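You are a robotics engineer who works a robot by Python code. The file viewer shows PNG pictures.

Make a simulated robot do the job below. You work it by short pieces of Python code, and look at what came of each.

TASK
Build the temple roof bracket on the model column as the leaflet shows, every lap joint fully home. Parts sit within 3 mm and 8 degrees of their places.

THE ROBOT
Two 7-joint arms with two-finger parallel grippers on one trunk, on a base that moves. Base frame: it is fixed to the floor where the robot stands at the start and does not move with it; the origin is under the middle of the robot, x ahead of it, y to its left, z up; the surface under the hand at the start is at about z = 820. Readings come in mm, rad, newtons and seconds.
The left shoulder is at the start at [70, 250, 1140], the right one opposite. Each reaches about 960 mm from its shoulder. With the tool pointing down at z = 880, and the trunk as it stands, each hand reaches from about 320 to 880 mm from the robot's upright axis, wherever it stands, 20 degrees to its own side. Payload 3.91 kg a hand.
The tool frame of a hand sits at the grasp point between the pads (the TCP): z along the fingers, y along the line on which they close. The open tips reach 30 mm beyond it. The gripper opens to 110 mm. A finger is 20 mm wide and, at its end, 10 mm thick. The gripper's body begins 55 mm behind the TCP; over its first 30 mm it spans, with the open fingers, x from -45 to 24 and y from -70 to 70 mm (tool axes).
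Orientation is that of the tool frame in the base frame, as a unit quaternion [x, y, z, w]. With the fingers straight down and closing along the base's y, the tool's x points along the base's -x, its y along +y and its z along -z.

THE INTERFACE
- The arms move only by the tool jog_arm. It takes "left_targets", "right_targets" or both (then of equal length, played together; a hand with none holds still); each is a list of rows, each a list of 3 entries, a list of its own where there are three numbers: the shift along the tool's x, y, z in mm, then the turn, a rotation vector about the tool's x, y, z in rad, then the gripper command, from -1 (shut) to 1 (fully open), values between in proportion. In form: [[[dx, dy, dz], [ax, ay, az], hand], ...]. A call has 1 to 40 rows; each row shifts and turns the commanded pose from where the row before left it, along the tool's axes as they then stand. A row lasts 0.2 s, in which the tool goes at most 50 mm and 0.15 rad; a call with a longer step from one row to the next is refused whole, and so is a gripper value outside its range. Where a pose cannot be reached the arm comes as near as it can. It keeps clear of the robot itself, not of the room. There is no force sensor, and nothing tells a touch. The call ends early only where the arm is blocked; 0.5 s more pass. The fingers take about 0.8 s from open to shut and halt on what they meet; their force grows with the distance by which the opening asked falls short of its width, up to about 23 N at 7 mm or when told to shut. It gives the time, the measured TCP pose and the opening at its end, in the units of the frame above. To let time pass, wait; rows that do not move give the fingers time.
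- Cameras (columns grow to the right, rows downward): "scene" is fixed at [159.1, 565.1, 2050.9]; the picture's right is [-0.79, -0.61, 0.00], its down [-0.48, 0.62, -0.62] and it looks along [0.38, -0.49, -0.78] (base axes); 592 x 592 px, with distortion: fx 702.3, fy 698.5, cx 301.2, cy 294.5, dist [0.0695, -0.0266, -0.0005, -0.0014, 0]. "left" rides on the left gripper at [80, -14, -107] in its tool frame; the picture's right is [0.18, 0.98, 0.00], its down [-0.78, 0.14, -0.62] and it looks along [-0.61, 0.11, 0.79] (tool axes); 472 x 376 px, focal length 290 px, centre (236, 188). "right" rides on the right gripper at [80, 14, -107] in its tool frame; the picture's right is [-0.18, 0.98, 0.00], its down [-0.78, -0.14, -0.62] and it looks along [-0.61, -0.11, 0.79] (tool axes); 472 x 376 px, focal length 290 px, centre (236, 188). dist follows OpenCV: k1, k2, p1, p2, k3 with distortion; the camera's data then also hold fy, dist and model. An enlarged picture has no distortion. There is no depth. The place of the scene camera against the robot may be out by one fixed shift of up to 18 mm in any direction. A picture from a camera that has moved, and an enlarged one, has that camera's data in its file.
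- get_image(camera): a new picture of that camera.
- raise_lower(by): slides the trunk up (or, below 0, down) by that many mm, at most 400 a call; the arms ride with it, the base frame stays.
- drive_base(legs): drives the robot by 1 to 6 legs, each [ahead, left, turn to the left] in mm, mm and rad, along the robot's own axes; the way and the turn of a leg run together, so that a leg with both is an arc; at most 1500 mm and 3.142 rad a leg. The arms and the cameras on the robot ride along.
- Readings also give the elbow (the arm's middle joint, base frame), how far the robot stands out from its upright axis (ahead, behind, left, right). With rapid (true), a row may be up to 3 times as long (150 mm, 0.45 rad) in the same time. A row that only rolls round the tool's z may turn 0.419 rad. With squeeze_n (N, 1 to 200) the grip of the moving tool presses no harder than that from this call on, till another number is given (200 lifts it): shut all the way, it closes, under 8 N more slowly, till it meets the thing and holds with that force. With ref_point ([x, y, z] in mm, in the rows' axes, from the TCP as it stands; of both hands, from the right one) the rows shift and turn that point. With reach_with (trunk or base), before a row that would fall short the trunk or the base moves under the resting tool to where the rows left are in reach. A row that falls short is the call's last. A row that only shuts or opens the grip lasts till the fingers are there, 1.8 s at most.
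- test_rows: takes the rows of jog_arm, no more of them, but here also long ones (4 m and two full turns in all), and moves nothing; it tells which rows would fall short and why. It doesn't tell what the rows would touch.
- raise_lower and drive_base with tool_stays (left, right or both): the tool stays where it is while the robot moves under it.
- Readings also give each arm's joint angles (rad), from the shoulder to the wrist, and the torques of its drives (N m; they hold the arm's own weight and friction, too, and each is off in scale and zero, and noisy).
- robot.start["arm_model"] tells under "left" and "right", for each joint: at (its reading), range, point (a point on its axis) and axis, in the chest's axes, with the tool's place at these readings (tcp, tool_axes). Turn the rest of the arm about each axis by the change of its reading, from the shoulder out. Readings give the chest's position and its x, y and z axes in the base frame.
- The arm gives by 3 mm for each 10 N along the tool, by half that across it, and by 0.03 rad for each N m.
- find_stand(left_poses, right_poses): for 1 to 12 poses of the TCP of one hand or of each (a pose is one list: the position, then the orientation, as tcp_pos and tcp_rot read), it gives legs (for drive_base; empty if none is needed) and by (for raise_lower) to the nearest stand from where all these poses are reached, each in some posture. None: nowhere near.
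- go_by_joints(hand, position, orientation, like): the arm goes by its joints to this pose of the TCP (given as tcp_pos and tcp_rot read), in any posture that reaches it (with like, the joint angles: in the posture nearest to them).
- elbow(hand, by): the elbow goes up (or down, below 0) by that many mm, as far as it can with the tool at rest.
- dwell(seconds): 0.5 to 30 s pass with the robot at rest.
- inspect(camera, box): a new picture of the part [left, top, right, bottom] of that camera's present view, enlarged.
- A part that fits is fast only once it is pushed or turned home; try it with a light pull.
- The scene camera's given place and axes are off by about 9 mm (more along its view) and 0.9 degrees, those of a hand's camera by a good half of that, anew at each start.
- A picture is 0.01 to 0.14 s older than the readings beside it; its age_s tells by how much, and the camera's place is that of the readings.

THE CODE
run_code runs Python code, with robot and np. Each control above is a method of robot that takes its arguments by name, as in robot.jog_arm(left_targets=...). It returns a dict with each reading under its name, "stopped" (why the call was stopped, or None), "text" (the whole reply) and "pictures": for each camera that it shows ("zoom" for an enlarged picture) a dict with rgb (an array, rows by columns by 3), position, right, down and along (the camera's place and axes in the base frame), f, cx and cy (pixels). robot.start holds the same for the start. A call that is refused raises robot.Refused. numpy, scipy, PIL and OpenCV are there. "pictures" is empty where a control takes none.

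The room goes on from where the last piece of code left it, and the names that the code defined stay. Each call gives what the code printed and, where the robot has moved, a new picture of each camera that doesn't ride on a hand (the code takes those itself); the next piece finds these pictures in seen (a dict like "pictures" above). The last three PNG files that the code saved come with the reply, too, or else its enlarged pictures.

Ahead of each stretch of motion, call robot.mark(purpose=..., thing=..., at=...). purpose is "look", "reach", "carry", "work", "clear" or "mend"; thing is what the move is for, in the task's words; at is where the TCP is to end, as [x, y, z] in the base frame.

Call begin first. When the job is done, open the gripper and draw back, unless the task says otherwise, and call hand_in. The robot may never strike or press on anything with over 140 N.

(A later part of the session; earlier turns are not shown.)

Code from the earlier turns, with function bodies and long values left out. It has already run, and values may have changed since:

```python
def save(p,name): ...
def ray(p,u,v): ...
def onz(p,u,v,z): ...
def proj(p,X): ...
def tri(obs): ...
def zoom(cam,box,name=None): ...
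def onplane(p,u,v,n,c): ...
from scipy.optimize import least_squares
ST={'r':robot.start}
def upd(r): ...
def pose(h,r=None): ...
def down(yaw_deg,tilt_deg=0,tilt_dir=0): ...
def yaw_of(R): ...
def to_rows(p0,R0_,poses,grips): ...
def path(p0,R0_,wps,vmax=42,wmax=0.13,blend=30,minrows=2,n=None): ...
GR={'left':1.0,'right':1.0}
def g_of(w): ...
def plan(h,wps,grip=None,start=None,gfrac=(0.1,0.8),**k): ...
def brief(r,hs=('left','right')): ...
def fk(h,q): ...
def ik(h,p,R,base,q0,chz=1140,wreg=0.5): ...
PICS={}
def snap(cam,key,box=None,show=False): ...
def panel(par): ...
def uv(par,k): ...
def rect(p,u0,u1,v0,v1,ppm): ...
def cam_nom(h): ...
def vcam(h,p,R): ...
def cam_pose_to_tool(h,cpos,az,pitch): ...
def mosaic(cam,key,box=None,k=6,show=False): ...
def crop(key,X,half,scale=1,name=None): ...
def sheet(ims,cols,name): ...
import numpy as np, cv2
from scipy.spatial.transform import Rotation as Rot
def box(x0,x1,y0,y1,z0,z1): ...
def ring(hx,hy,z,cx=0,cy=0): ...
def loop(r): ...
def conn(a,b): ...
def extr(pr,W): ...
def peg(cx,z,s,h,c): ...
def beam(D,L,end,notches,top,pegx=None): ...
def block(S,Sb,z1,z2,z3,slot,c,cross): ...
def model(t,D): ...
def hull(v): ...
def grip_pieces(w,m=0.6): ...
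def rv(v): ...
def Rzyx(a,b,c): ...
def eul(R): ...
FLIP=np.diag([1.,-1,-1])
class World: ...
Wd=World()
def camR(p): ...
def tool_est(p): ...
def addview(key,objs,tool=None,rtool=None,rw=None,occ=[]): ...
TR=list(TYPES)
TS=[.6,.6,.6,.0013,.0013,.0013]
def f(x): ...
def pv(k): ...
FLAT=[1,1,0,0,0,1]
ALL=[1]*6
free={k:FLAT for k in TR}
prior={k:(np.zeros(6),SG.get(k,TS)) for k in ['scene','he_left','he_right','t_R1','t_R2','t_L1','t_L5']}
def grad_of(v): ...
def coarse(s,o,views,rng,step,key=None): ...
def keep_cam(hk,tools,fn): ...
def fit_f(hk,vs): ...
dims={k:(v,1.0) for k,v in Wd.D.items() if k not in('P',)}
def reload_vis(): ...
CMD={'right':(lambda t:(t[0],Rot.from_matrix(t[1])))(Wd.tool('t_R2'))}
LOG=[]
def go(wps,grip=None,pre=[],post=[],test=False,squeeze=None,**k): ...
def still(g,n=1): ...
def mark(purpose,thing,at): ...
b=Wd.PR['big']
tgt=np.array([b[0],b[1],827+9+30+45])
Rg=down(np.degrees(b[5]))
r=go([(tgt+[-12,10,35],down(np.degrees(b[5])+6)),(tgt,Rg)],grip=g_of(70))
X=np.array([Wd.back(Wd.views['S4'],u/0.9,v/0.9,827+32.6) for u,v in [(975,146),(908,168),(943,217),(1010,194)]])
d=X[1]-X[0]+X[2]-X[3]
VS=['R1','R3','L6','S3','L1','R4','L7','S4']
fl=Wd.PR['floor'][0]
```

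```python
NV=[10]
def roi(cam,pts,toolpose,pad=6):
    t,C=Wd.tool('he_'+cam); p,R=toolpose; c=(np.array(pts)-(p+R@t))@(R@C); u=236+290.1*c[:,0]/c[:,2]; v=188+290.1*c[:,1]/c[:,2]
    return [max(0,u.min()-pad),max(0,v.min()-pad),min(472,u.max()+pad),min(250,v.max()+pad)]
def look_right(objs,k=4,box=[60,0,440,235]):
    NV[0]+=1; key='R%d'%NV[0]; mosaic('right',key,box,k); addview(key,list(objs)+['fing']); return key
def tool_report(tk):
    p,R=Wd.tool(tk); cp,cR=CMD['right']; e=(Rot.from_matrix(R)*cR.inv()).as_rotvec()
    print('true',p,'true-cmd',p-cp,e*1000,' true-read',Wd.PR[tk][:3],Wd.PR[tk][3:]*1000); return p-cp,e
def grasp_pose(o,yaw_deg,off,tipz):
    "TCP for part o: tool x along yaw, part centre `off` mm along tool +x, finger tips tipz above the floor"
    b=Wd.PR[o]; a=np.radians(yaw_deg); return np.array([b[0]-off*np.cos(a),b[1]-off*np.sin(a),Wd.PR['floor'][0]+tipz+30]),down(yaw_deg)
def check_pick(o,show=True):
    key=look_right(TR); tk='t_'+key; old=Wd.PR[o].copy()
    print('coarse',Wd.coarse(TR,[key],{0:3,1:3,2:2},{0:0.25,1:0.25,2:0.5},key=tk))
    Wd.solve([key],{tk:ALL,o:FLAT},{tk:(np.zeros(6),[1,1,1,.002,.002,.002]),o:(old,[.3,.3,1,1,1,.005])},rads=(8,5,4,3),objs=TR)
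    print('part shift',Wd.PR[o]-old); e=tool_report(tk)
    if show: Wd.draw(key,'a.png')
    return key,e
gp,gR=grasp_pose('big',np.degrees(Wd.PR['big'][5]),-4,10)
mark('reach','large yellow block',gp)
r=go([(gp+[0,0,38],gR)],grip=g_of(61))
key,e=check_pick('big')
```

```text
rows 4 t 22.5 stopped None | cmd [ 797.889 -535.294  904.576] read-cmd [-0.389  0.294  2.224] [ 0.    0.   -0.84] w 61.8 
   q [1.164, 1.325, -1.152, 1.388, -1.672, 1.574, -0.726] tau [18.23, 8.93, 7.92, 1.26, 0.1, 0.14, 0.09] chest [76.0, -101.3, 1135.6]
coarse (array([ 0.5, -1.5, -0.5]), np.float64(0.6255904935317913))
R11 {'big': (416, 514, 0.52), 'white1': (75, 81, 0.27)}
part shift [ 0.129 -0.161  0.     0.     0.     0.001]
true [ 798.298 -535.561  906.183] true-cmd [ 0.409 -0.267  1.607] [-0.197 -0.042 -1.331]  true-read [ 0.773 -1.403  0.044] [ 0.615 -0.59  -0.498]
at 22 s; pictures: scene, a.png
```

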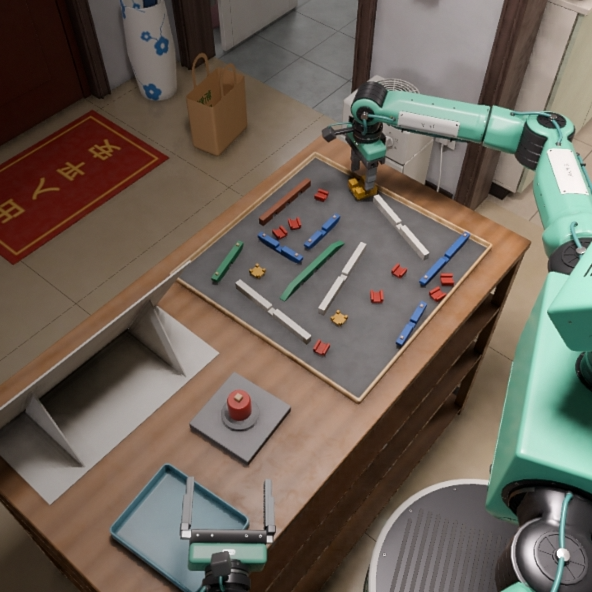

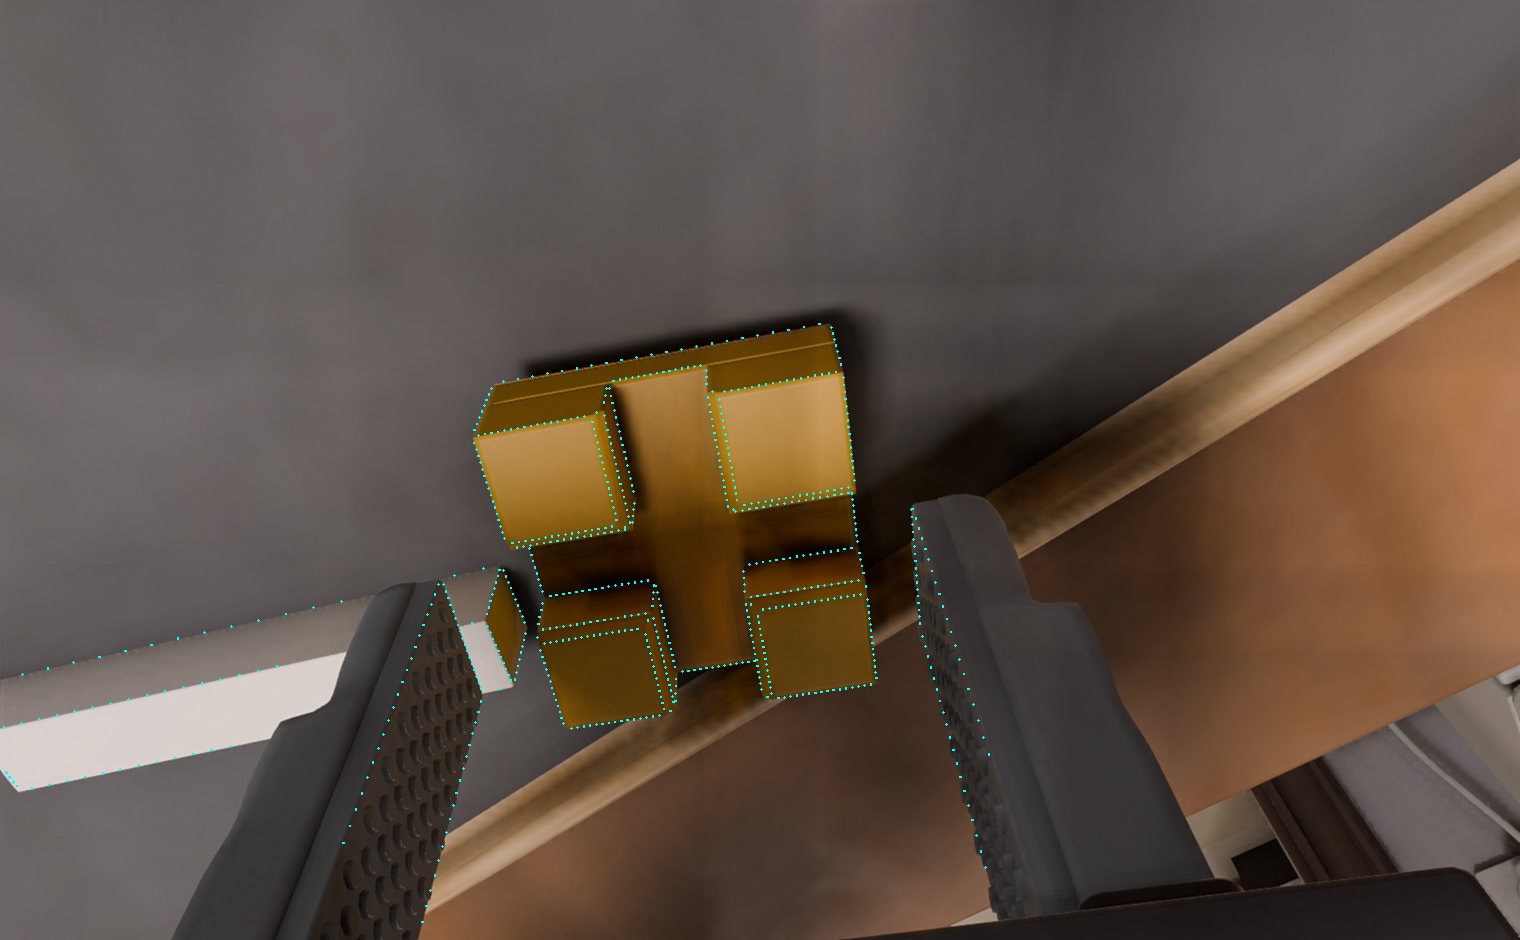

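```python
OFF=np.array([0.3,-0.2,1.5])
gp,gR=grasp_pose('big',np.degrees(Wd.PR['big'][5]),-4,10)
mark('reach','large yellow block',gp)
r=go([(gp-OFF,gR)],vmax=16,post=still(GR['right'])+still(-1))
def hold(o,tk):
    "re-express part o in the hand"
    p,R=Wd.opose(o); tp,tR=Wd.tool(tk); Q=tR@FLIP
    n=o+'_h'; Wd.obj[n]=dict(type=Wd.obj[o]['type'],par='hand'); Wd.PR[n]=np.r_[Q.T@(p-tp),eul(Q.T@R)]; return n
key=look_right(TR); tk='t_'+key
print('coarse',Wd.coarse(TR,[key],{0:3,1:3,2:2},{0:0.25,1:0.25,2:0.5},key=tk))
old=Wd.PR['big'].copy()
Wd.obj['big1']=dict(Wd.obj['big']); Wd.PR['big1']=old.copy(); Wd.views[key]['objs']=[('big1' if o=='big' else o) for o in Wd.views[key]['objs']]
Wd.solve([key],{tk:ALL,'big1':FLAT},{tk:(np.zeros(6),[1,1,1,.002,.002,.002]),'big1':(old,[.5,.5,1,1,1,.01])},rads=(8,5,4,3),objs=TR+['big1'])
tool_report(tk); print(Wd.PR['big1']-old); n=hold('big1',tk); print(Wd.PR[n]); Wd.draw(key,'a.png');
```

```text
rows 7 t 24.7 stopped None | cmd [ 797.715 -535.253  865.076] read-cmd [-1.515  0.353  1.124] [ 1.351  5.493 -1.732] w 51.7 
   q [1.101, 1.312, -1.171, 1.372, -1.672, 1.496, -0.731] tau [17.56, 10.33, 8.02, 1.55, 0.04, -0.04, 0.15] chest [75.9, -101.2, 1135.6]
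coarse (array([ 2. , -1. ,  0.5]), np.float64(0.6003804986650959))
R12 {'big1': (423, 557, 0.54), 'white1': (33, 33, 0.3)}
true [ 797.691 -535.214  866.557] true-cmd [-0.024  0.039  1.481] [ 2.534  6.076 -1.811]  true-read [ 1.627 -0.841  0.395] [ 2.543 -0.397 -0.475]
[-0.308  0.434  0.     0.     0.     0.   ]
[ -3.797  -0.192 -39.983  -0.007  -0.001   0.002]
at 25 s; pictures: scene, a.png
```

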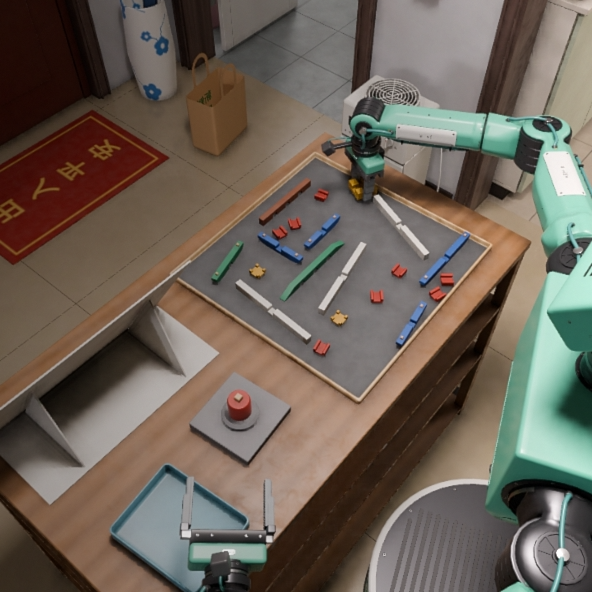

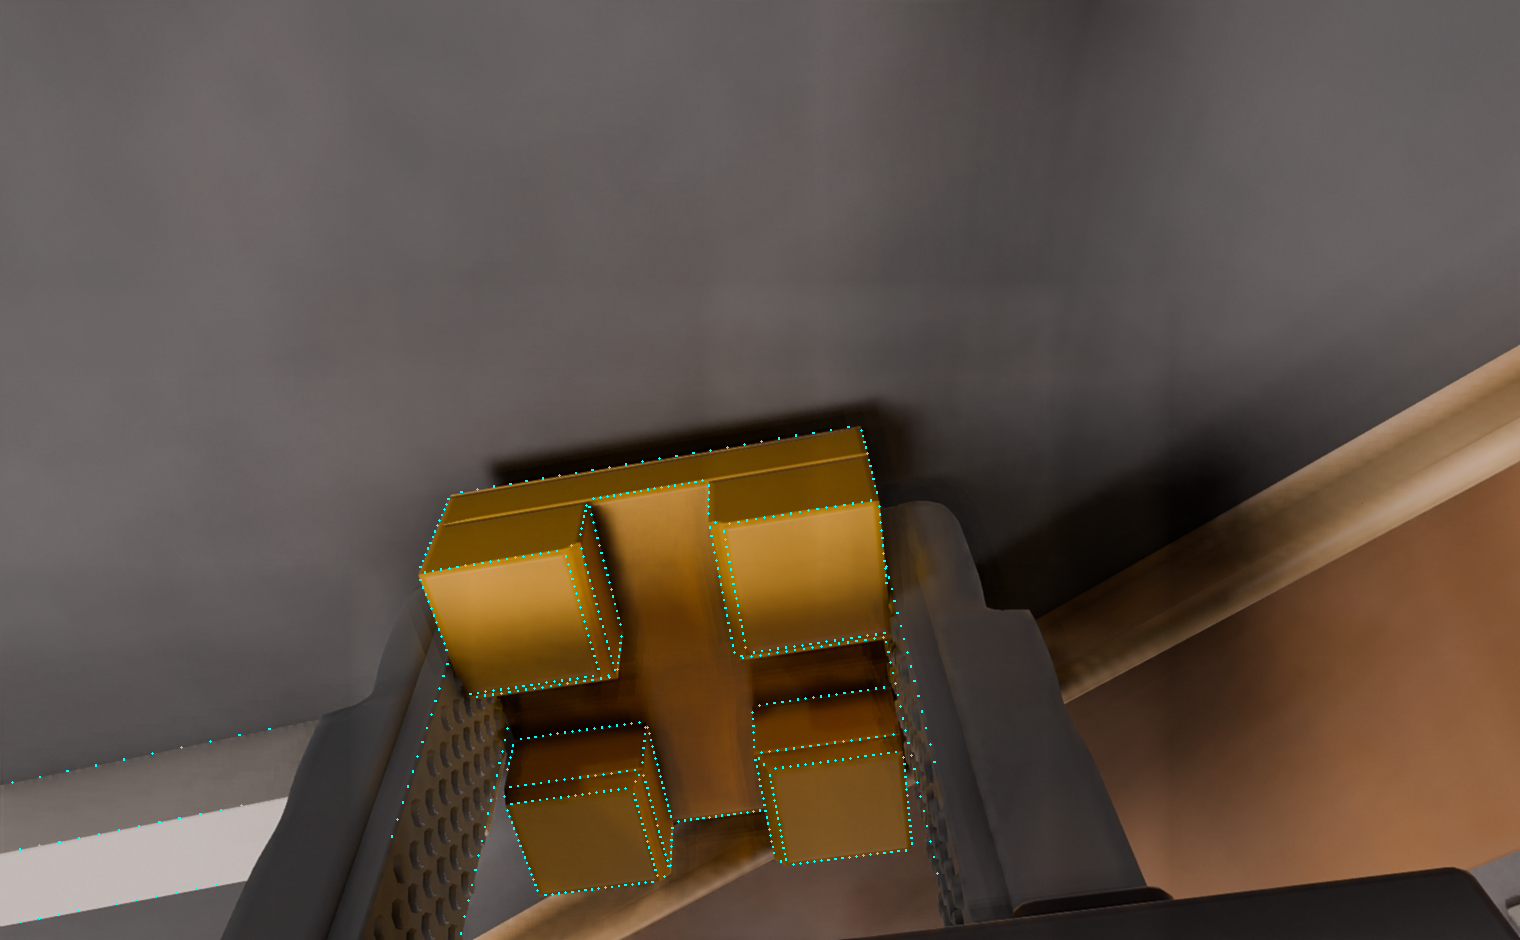

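```python
Wd.obj['big_h']=Wd.obj.pop('big1_h'); Wd.PR['big_h']=Wd.PR.pop('big1_h')
def retire(o):
    "part leaves the tray: keep its old pose for old pictures"
    n=o+'_t'; Wd.obj[n]=dict(Wd.obj[o]); Wd.PR[n]=Wd.PR[o].copy()
    for v in Wd.views.values(): v['objs']=[(n if x==o else x) for x in v['objs']]
    TR.remove(o); free.pop(o,None); free[n]=FLAT
retire('big')
PL=[]
def tool_for(h,loc,yaw,level=True):
    "tool pose that puts held part h at loc (column frame) with yaw (deg, column frame)"
    cp,cR=Wd.opose('col'); P=cp+cR@np.array(loc,float); R=cR@Rzyx(0,0,np.radians(yaw)); d=Wd.PR[h]
    Q=R@(Rzyx(*d[3:]) if level else Rzyx(0,0,d[5])).T; return P-Q@d[:3],Rot.from_matrix(Q@FLIP)
def incol(o,v):
    cp,cR=Wd.opose('col'); p,R=Wd.opose(o,v); return np.r_[cR.T@(p-cp),np.degrees(eul(cR.T@R))]
LBOX=[165,25,315,170]
def measure(h,show=True,k=4,lbox=None,hs=(1,1,1,.03,.03,.02),crs=True,rbox=[60,0,440,235],freeparts=[],ps=(.15,.15,.1,.002,.002,.004)):
    objs=['col']+PL+([h] if h else [])
    key=look_right(objs,k,rbox); tk='t_'+key; lk='L'+key[1:]; mosaic('left',lk,lbox or LBOX,6)
    addview(lk,objs+TR,rtool=tk,rw=PICS[key]['w']); tl='t_'+lk; Wd.views[key]['objs'].remove('fing')
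    if 'Llast' in ST:
        p,R=Wd.tool(ST['Llast']); Wd.PR[tl]=np.r_[p-Wd.base[tl][0],Rot.from_matrix(R@Wd.base[tl][1].T).as_rotvec()]
    stat=['col']+PL+TR
    c1=Wd.coarse(stat,[lk],{2:1.5,5:0.004},{2:0.15,5:0.0004},key=tl)
    Wd.solve([lk],{tl:ALL},{tl:(Wd.PR[tl].copy(),[1,1,1,.002,.002,.002])},rads=(6,4,3),objs=stat,verbose=False); ST['Llast']=tl
    c2=Wd.coarse(['col']+PL,[key],{0:3,1:3,2:2},{0:0.25,1:0.25,2:0.5},key=tk)
    fr={tk:ALL,tl:ALL}; pr={tk:(np.zeros(6),[1,1,1,.002,.002,.002]),tl:(Wd.PR[tl].copy(),[1,1,1,.002,.002,.002])}
    if h:
        old=Wd.PR[h].copy(); fr[h]=ALL; pr[h]=(old,hs)
        if crs:
            print('coarse hand',Wd.coarse(h,[key,lk],{0:2,1:1,2:2,4:0.03},{0:0.25,1:0.25,2:0.25,4:0.006}))
    for o in freeparts: fr[o]=ALL; pr[o]=(Wd.PR[o].copy(),ps)
    Wd.solve([key,lk],fr,pr,rads=(7,5,4,3,3),objs=stat+[h],verbose=False)
    print('coarse',c1,c2); print({o:s for o,s in Wd.stat.get(key,{}).items()}); print({o:s for o,s in Wd.stat.get(lk,{}).items() if o not in TR})
    e=tool_report(tk); ST['tk']=tk; ST['key']=key; ST['lk']=lk
    if h: print('in hand',Wd.PR[h][:3],np.degrees(Wd.PR[h][3:]),'\nIN COLUMN FRAME',incol(h,Wd.views[key]))
    for o in freeparts: print(o,incol(o,None))
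    if show: Wd.draw(key,'a.png',scale=0.9); Wd.draw(lk,'b.png',scale=1.3,objs=objs)
    return key,lk
ST['Llast']='t_L7'
tp,tR=tool_for('big_h',(0,0,15),90,level=False); cp,cR=CMD['right']
mark('carry','large yellow block',tp-[0,0,15])
wps=[(cp+[0,0,70],cR),(tp+[0,-25,45],tR),(tp-OFF,tR)]
go(wps,test=True); r=go(wps,blend=40)
measure('big_h');
```

```text
21 every row is in reach
rows 21 t 30.0 stopped None | cmd [623.808 120.173 953.99 ] read-cmd [-0.608  0.327  1.21 ] [1.371 1.457 0.389] w 51.7 
   q [1.508, 0.202, -1.456, 1.492, -1.641, 1.665, -0.03] tau [30.3, 0.33, 8.13, 0.65, -0.04, -0.14, 0.08] chest [76.6, -98.8, 1134.9]
coarse hand (array([ 0.75 , -0.25 ,  0.75 , -0.012]), np.float64(0.5771131093000936))
coarse (array([-0.15 ,  0.001]), np.float64(0.6653733612052773)) (array([-0.5 , -1.25,  0.  ]), np.float64(0.5800375789268422))
{'col': (74, 83, 0.36), 'big_h': (501, 555, 0.44)}
{'col': (70, 88, 0.34), 'big_h': (260, 288, 0.37)}
true [623.286 120.28  955.808] true-cmd [-0.522  0.106  1.818] [-1.897  5.959  0.581]  true-read [ 0.05  -0.864  0.808] [-2.146  3.936 -0.303]
in hand [ -3.843  -0.141 -40.122] [-0.433 -0.318  0.127] 
IN COLUMN FRAME [-1.093  0.25  15.185 -0.085 -0.231 90.033]
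at 30 s; pictures: scene, a.png, b.png
```

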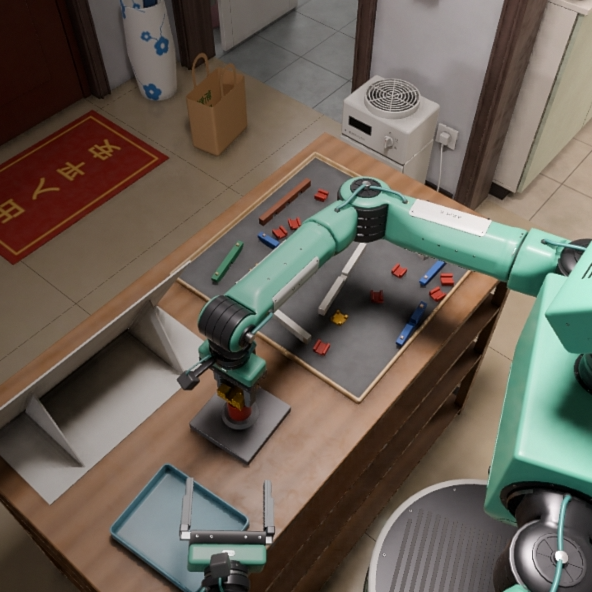

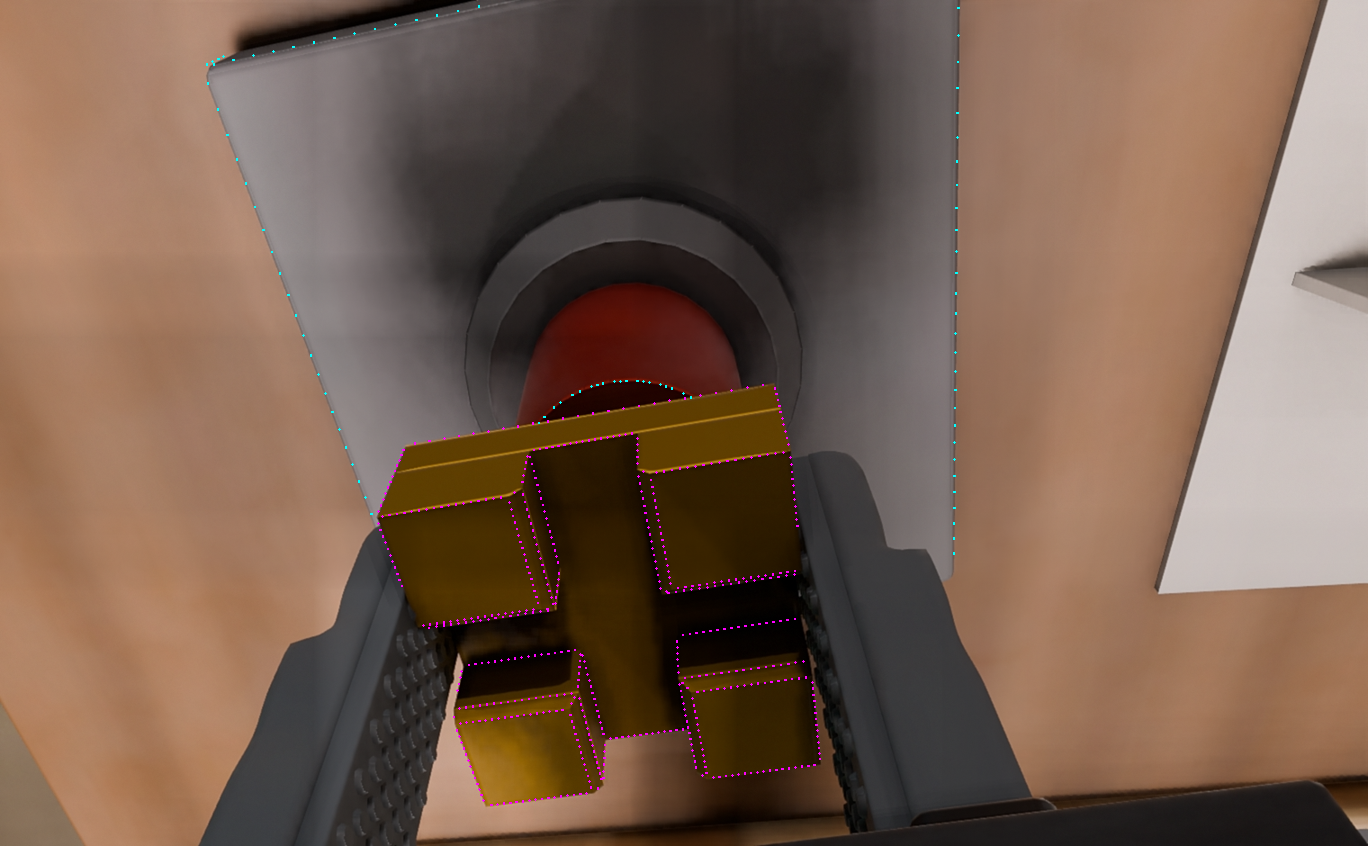

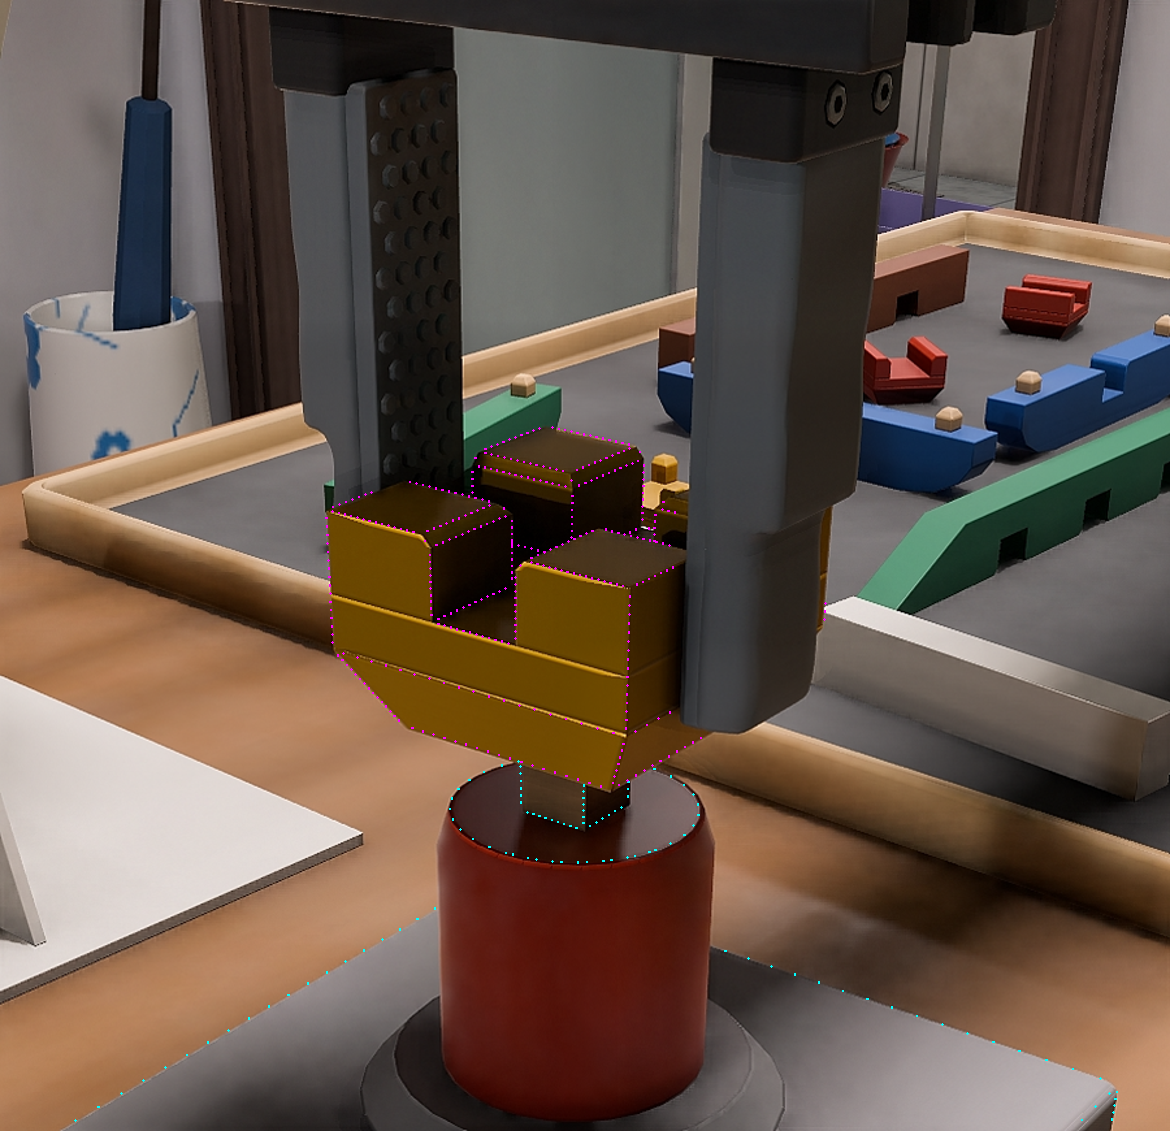

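```python
src=open('vis.py').read()
src=src.replace("""        E+=loop(a)+conn(a,b); Pc+=[np.vstack([a,b])]
""","""        Pc+=[np.vstack([a,b])]
        E+=loop(cir(D['r1'],-D['h1']))+loop(cir(D['r2'],-D['h1']))+loop(cir(D['r3'],-D['h3']))
        Pc[1]=np.vstack([cir(D['cr'],0),cir(D['r1'],-8),cir(D['r1'],-D['h1'])]); Pc[2]=np.vstack([cir(D['r2'],-D['h1']),cir(D['r3'],-D['h3']),cir(D['r3']-3,-D['pz'])])
    elif t=='plate':
        E=loop(ring(D['pS']/2,D['pS']/2,-D['pz'])); Pc=[]
""")
open('vis.py','w').write(src); reload_vis()
Wd.obj['plate']=dict(type='plate',par='col',wt=0.1); Wd.PR['plate']=np.zeros(6)
v=Wd.views['L6']; cp=Wd.PR['col'][:3]
def rad_h(v,pa,pb):
    f=lambda z:[np.linalg.norm(Wd.back(v,*p,z[0])[:2]-cp[:2])-z[1] for p in (pa,pb)]
    s=least_squares(f,[cp[2]-52,30]); return s.x[1],cp[2]-s.x[0]
print(rad_h(v,(530,773),(429,722)),rad_h(v,(530,799),(387,738)),rad_h(v,(530,840),(367,752)))
Wd.D.update(r1=21,h1=49.5,r2=29,r3=34,h3=54)
Wd.draw('L6','a.png',crop=(330,440,730,900),scale=2.5,objs=['col']); Wd.draw(ST['key'],'b.png',crop=(480,180,950,560),scale=2.5,objs=['col']);
```

```text
(np.float64(22.097323086709803), np.float64(43.78241501820594)) (np.float64(31.858619669935784), np.float64(43.772907371760425)) (np.float64(35.7851145223325), np.float64(51.1323347410256))
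at 30 s; pictures: a.png, b.png
```

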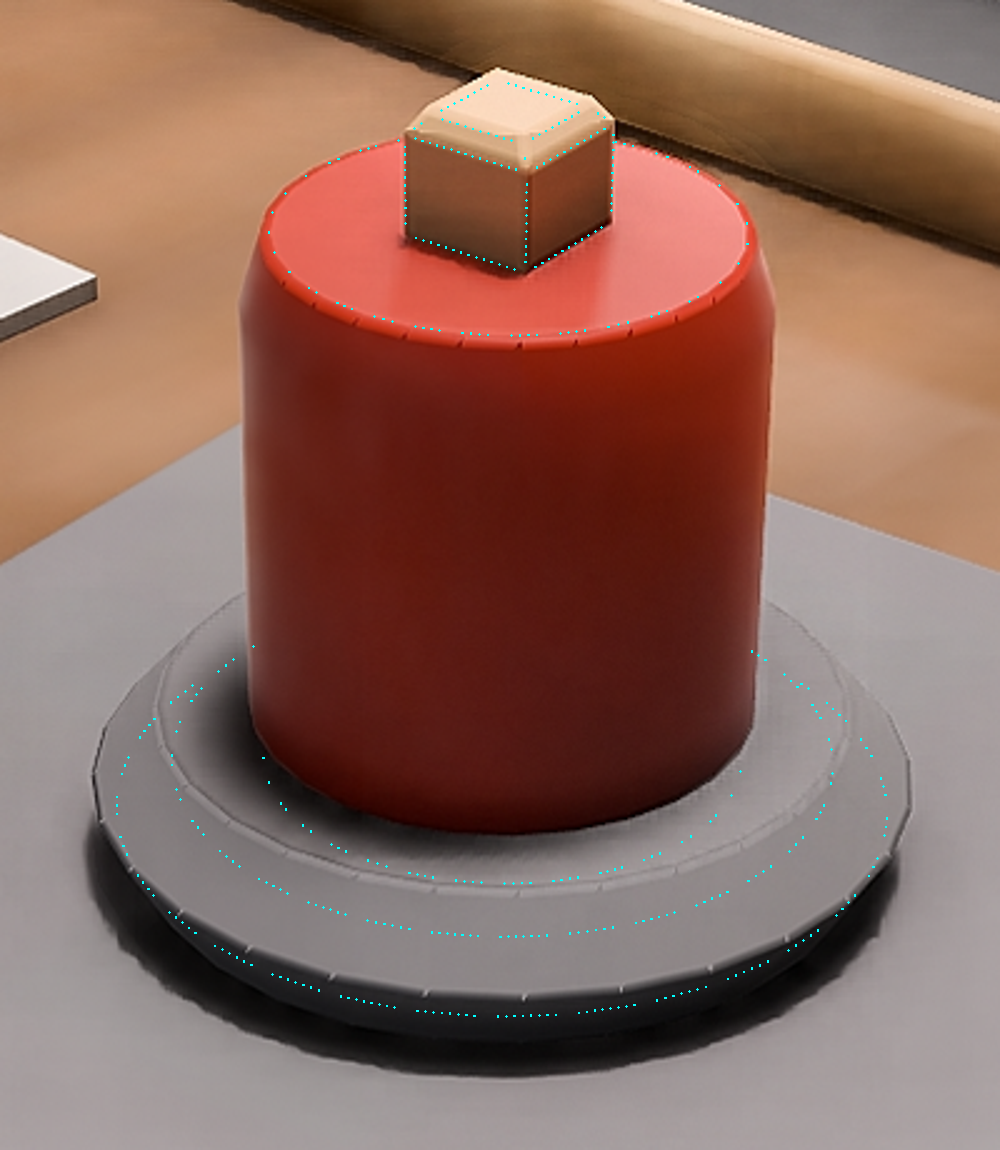

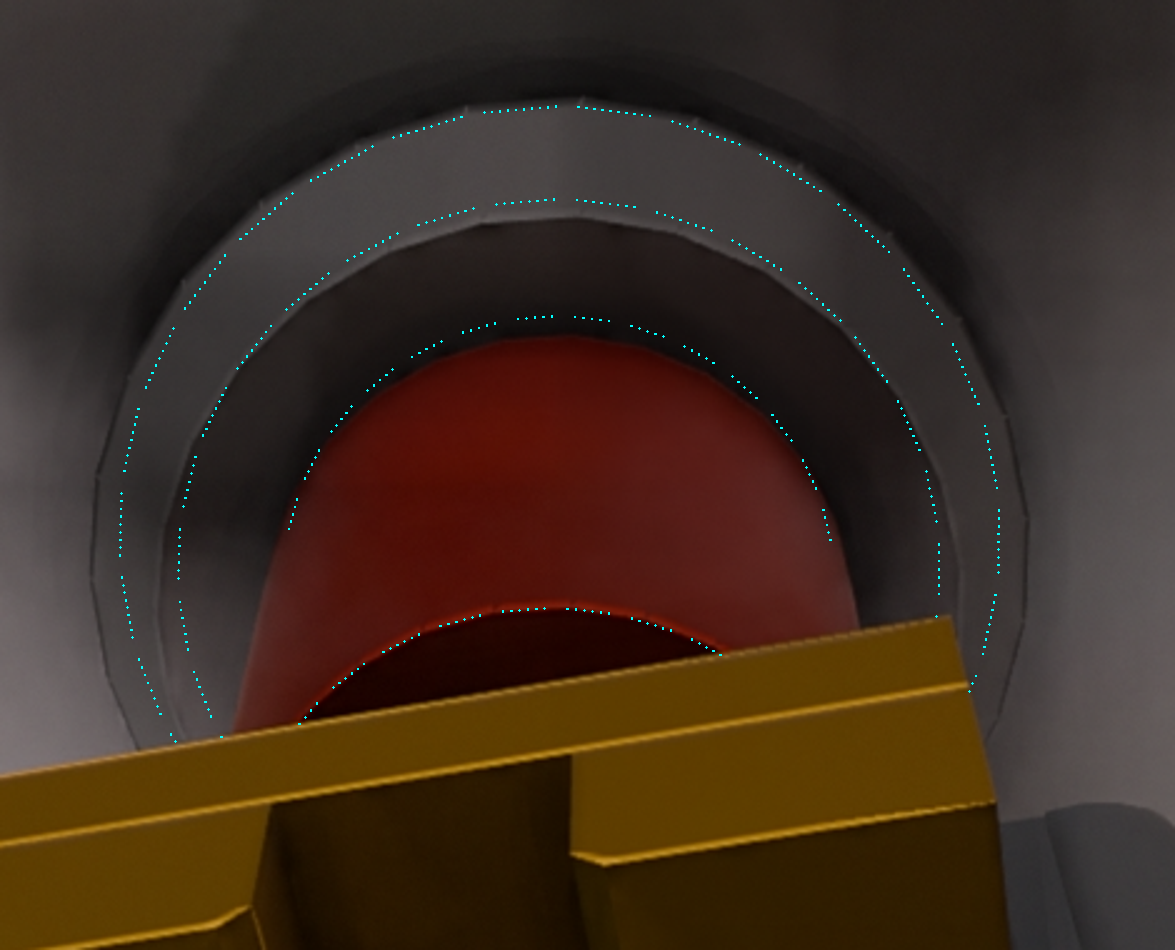

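```python
src=open('vis.py').read().replace("np.arange(32)*2*np.pi/32","np.arange(24)*2*np.pi/24"); open('vis.py','w').write(src); reload_vis()
Wd.D.update(r1=22,h1=44,r2=30.5,r3=36.3,h3=51,chh=11,cc=2,cr=19.8)
k1,l1=ST['key'],ST['lk']
for k in ['L6','L7','S3','S4',k1,l1]:
    if 'plate' not in Wd.views[k]['objs']: Wd.views[k]['objs'].append('plate')
VS=['R1','R3','L6','S3','L1','R4','L7','S4','R11',k1,l1]
for k in ['t_R11','t_'+k1,'t_'+l1]: free[k]=ALL; prior[k]=(np.zeros(6),TS)
free['big_h']=ALL
dims={k:(v,1.0) for k,v in Wd.D.items() if k not in('P',)}; dims['fo']=(1.0,0.3); dims['fw']=(20,0.3)
Wd.solve(VS,free,prior,dims,rads=(6,5,4,3,3),inner=2,verbose=False)
print(Wd.stat[k1],Wd.stat[l1]['col'],Wd.stat[l1]['big_h'],Wd.stat['L6']['col'],{k:round(v,2) for k,v in Wd.D.items()})
for k in prior: print(k,Wd.PR[k][:3],Wd.PR[k][3:]*1000)
print(Wd.PR['floor'],Wd.PR['col'],Wd.PR['big_h']); print(incol('big_h',Wd.views[k1])); tool_report('t_'+k1)
Wd.draw('L6','a.png',crop=(330,440,730,900),scale=2.5,objs=['col']); Wd.draw(k1,'b.png',crop=(400,180,950,660),scale=2.5,objs=['col','big_h']);
```

```text
{'col': (157, 200, 0.44), 'big_h': (503, 560, 0.24), 'plate': (63, 65, 0.59)} (97, 104, 0.31) (266, 288, 0.25) (142, 194, 0.41) {'W': 13.93, 'H': 19.46, 'NW': 14.81, 'ND': 10.07, 'ch': 1.52, 'P': 48, 'PL': 81.94, 'LA': 123.79, 'LL': 191.83, 'LW': 215.75, 'LB': 179.46, 'LG': 219.49, 'gt': 2.43, 'gs': 33.99, 'a1': 22.3, 'a2': 13.58, 'b2': 1.59, 'a3': 4.13, 'b3': 6.28, 'b4': 12.12, 'ps': 5.94, 'ph': 5.4, 'pc': 1.46, 'S': 26.03, 'Sb': 19.34, 'z1': 5.95, 'z2': 9.65, 'z3': 16.67, 'slot': 14.79, 'yslot': 14.73, 'BS': 52.0, 'BSb': 38.02, 'Bz1': 12.17, 'Bz2': 20.58, 'Bz3': 32.63, 'Bslot': 14.65, 'cs': 12.02, 'chh': 10.65, 'cc': 1.23, 'cr': 19.98, 'pz': 59.2, 'pS': 138.58, 'pt': 16.0, 'fw':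 19.6, 'fo': 0.86, 'NDb': 9.94, 'r1': 22.1, 'h1': 44.09, 'r2': 30.12, 'r3': 36.09, 'h3': 50.82}
scene [-13.798  -5.559  -8.788] [ 1.84  10.088 -1.85 ]
he_left [-9.048  3.633  4.204] [ 1.25  12.672 -0.414]
he_right [0.801 3.12  0.858] [ 2.98   0.089 -1.315]
t_R1 [-0.245 -0.208  0.766] [ 0.441 -0.409 -1.129]
t_R2 [ 0.442  1.082 -0.105] [-0.315 -0.52   0.578]
t_L1 [-0.054  0.554 -0.18 ] [0.907 0.289 0.808]
t_L5 [ 0.084  0.389 -0.318] [-0.459 -0.459  0.995]
t_R4 [-0.725 -0.512  0.331] [0.598 0.323 1.073]
t_L7 [ 0.3    0.088 -0.596] [ 0.655 -1.129 -0.76 ]
t_R11 [ 0.293 -0.941 -0.251] [ 0.131 -0.462  0.456]
t_R13 [-0.064 -0.304  1.075] [0.249 0.491 0.281]
t_L13 [-0.009 -0.139 -0.708] [0.103 0.444 0.254]
[826.714] [624.685 116.255 900.503   0.      0.      0.063] [ -3.728  -0.124 -39.963  -0.005  -0.004   0.002]
[-1.201  0.968 15.606 -0.157 -0.239 90.052]
true [623.172 120.84  956.075] true-cmd [-0.636  0.667  2.085] [0.496 2.514 1.167]  true-read [-0.064 -0.304  1.075] [0.249 0.491 0.281]
at 30 s; pictures: a.png, b.png
```

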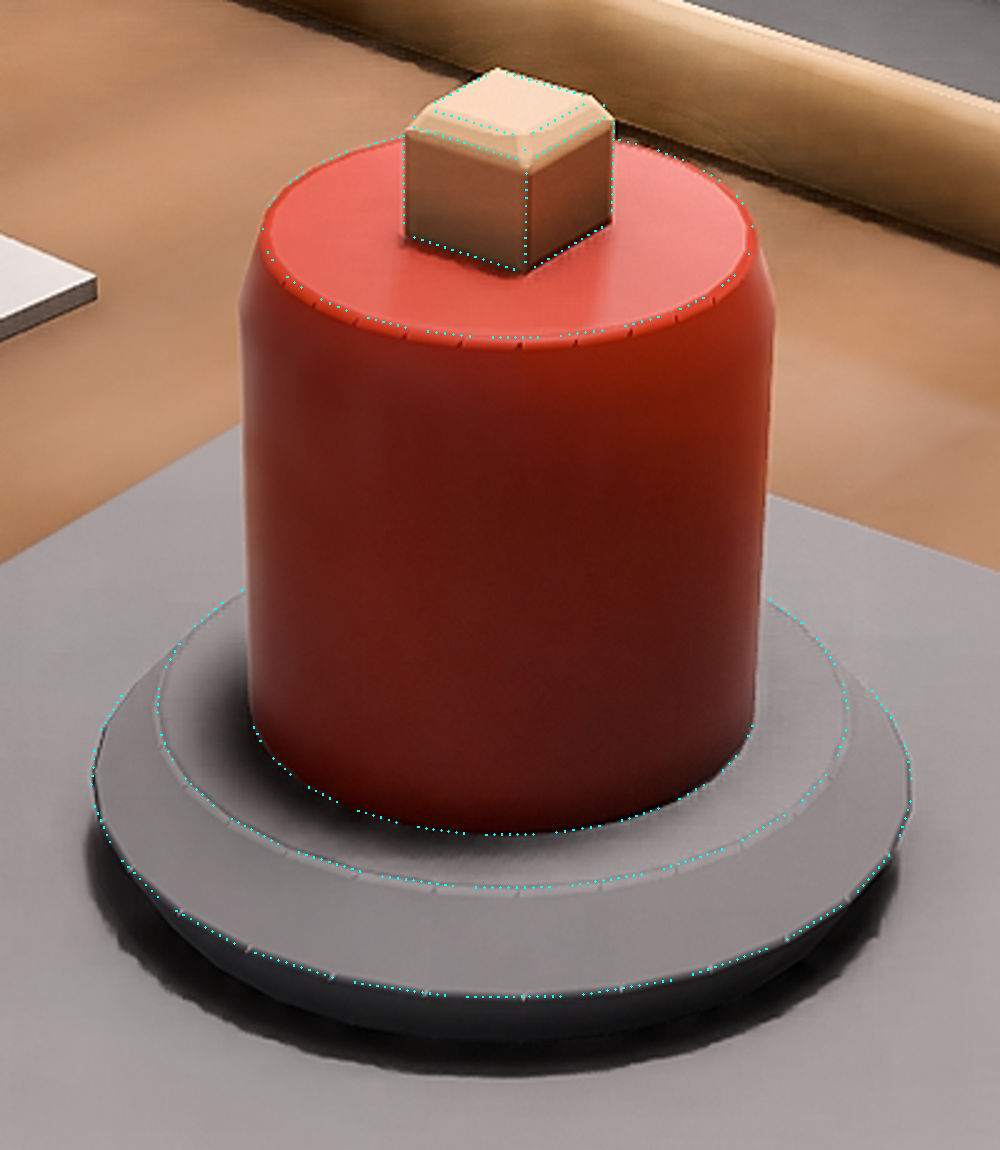

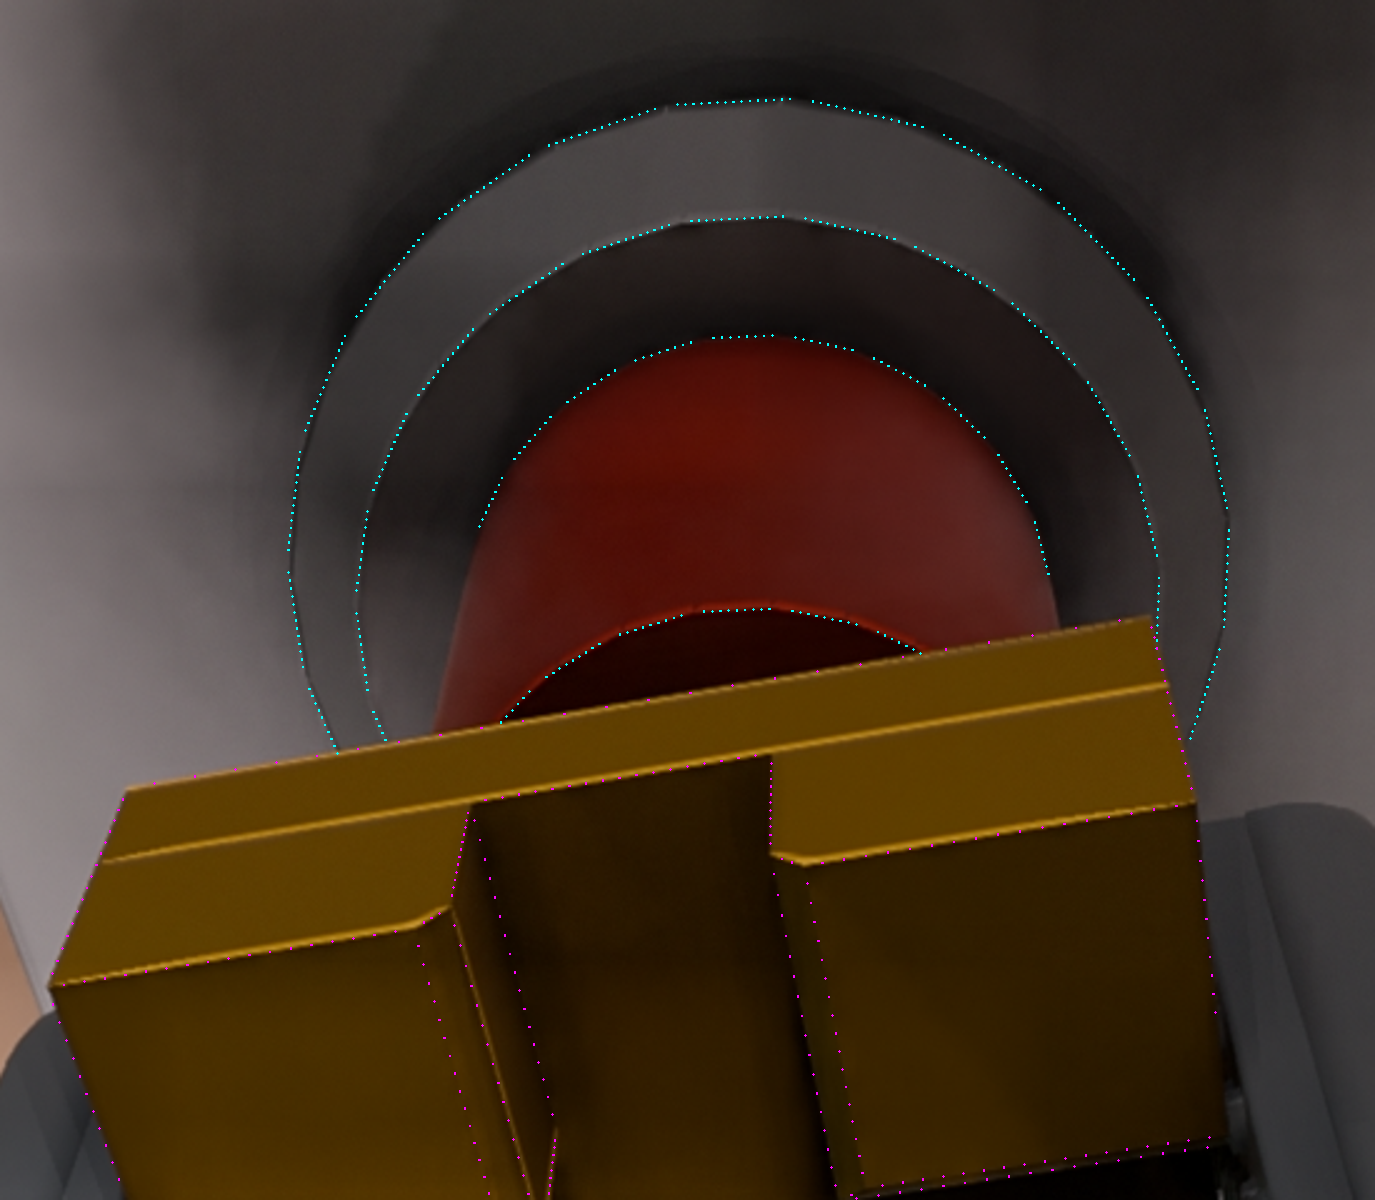

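```python
def delta_for(h,goal,yaw,tilt=False):
    "commanded pose that brings the held part from its measured pose to goal"
    v=Wd.views[ST['key']]; p,R=Wd.opose(h,v); cp,cR=Wd.opose('col'); P=cp+cR@np.array(goal,float)
    if tilt: dR=Rot.from_matrix(cR@Rzyx(0,0,np.radians(yaw))@R.T)
    else: dR=Rot.from_euler('z',(np.radians(yaw)-eul(cR.T@R)[2]+np.pi)%(2*np.pi)-np.pi)
    tp,_=Wd.tool(v['tool']); tp2=P+dR.apply(tp-p)
    return CMD['right'][0]+(tp2-tp),dR*CMD['right'][1]
def insert(h,goal,yaw,press=1.0,first=1.5,step=4.5,tilt=False,post=[]):
    P,R=delta_for(h,goal,yaw,tilt); p0,R0_=CMD['right']; z1=p0[2]-first; z2=P[2]-press
    n=max(2,int(np.ceil((z1-z2)/step))); zs=[z1]+list(np.linspace(z1,z2,n+1)[1:])
    rows=to_rows(p0,R0_,[(np.r_[P[:2],z],R) for z in zs],[GR['right']]*len(zs))
    return go([],pre=rows,post=post)
def measure(h,show=True,k=4,lbox=None,hs=(1,1,1,.03,.03,.02),crs=True,rbox=[60,0,440,235],freeparts=[],ps=(.15,.15,.1,.002,.002,.004)):
    objs=['col','plate']+PL+([h] if h else [])
    key=look_right(objs,k,rbox); tk='t_'+key; lk='L'+key[1:]; mosaic('left',lk,lbox or LBOX,6)
    addview(lk,objs+TR,rtool=tk,rw=PICS[key]['w']); tl='t_'+lk; Wd.views[key]['objs'].remove('fing')
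    p,R=Wd.tool(ST['Llast']); Wd.PR[tl]=np.r_[p-Wd.base[tl][0],Rot.from_matrix(R@Wd.base[tl][1].T).as_rotvec()]
    stat=['col','plate']+PL+TR
    c1=Wd.coarse(stat,[lk],{2:1.5,5:0.004},{2:0.15,5:0.0004},key=tl)
    Wd.solve([lk],{tl:ALL},{tl:(Wd.PR[tl].copy(),[.5,.5,.5,.001,.001,.001])},rads=(6,4,3),objs=stat,verbose=False); ST['Llast']=tl
    c2=Wd.coarse(['col','plate']+PL,[key],{0:3,1:3,2:3},{0:0.25,1:0.25,2:0.5},key=tk)
    fr={tk:ALL,tl:ALL}; pr={tk:(np.array([0,0,.3,0,0,0]),[1,1,1,.0015,.0015,.0015]),tl:(Wd.PR[tl].copy(),[.5,.5,.5,.001,.001,.001])}
    if h:
        old=Wd.PR[h].copy(); fr[h]=ALL; pr[h]=(old,hs)
        if crs:
            c3=Wd.coarse(h,[key],{0:2,1:0.75,2:2,4:0.03},{0:0.25,1:0.25,2:0.25,4:0.006}); print('coarse hand',c3[0],round(c3[1],2))
            Wd.solve([key],{h:ALL},{h:pr[h]},rads=(6,4),objs=[h],verbose=False)
    for o in freeparts: fr[o]=ALL; pr[o]=(Wd.PR[o].copy(),ps)
    Wd.solve([key,lk],fr,pr,rads=(7,5,4,3,3),objs=stat+[h],verbose=False)
    print('coarse',c1[0],round(c1[1],2),c2[0],round(c2[1],2)); print('R',{o:s for o,s in Wd.stat.get(key,{}).items()}); print('L',{o:s for o,s in Wd.stat.get(lk,{}).items() if o not in TR})
    e=tool_report(tk); ST['tk']=tk; ST['key']=key; ST['lk']=lk
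    if h: print('in hand',Wd.PR[h][:3],np.degrees(Wd.PR[h][3:]),'\nIN COLUMN FRAME',incol(h,Wd.views[key]))
    for o in freeparts: print(o,incol(o,None))
    if show: Wd.draw(key,'a.png',scale=0.8); Wd.draw(lk,'b.png',scale=1.2,objs=objs)
    return key,lk
def freeze(h,views):
    "keep the in-hand pose that belongs to these pictures"
    n=h+'@'+views[0]; Wd.obj[n]=dict(Wd.obj[h]); Wd.PR[n]=Wd.PR[h].copy()
    for k in views: Wd.views[k]['objs']=[(n if x==h else x) for x in Wd.views[k]['objs']]
    return n
free.pop('big_h'); free[freeze('big_h',[k1,l1])]=ALL
Wd.views[k1]['objs'].append('big_h')
mark('carry','large yellow block',delta_for('big_h',(0,0,0),90)[0]); r=insert('big_h',(0,0,0),90,press=1.0)
Wd.views[k1]['objs'].remove('big_h')
measure('big_h');
```

```text
rows 5 t 31.3 stopped None | cmd [625.071 119.282 937.384] read-cmd [0.729 0.118 3.716] [0.    0.    1.297] w 51.7 
   q [1.489, 0.206, -1.468, 1.492, -1.658, 1.646, -0.033] tau [26.04, 1.3, 5.67, 1.67, 0.24, 0.79, 0.15] chest [76.1, -98.7, 1135.1]
coarse hand [ 0.  0.  0. -0.] 0.58
coarse [-0.  0.] 0.7 [-1.   -0.75  0.  ] 0.54
R {'col': (134, 186, 0.49), 'plate': (67, 67, 0.46), 'big_h': (497, 560, 0.26)}
L {'col': (59, 64, 0.3), 'plate': (38, 38, 0.36), 'big_h': (255, 275, 0.25)}
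true [624.514 119.758 940.78 ] true-cmd [-0.557  0.476  3.396] [-0.939  2.386  1.759]  true-read [-0.757 -0.541  0.8  ] [-0.362  1.059  0.041]
in hand [ -3.686  -0.1   -39.926] [-0.234 -0.221  0.081] 
IN COLUMN FRAME [ 0.046 -0.212  0.354 -0.095 -0.176 90.01 ]
at 31 s; pictures: scene, a.png, b.png
```

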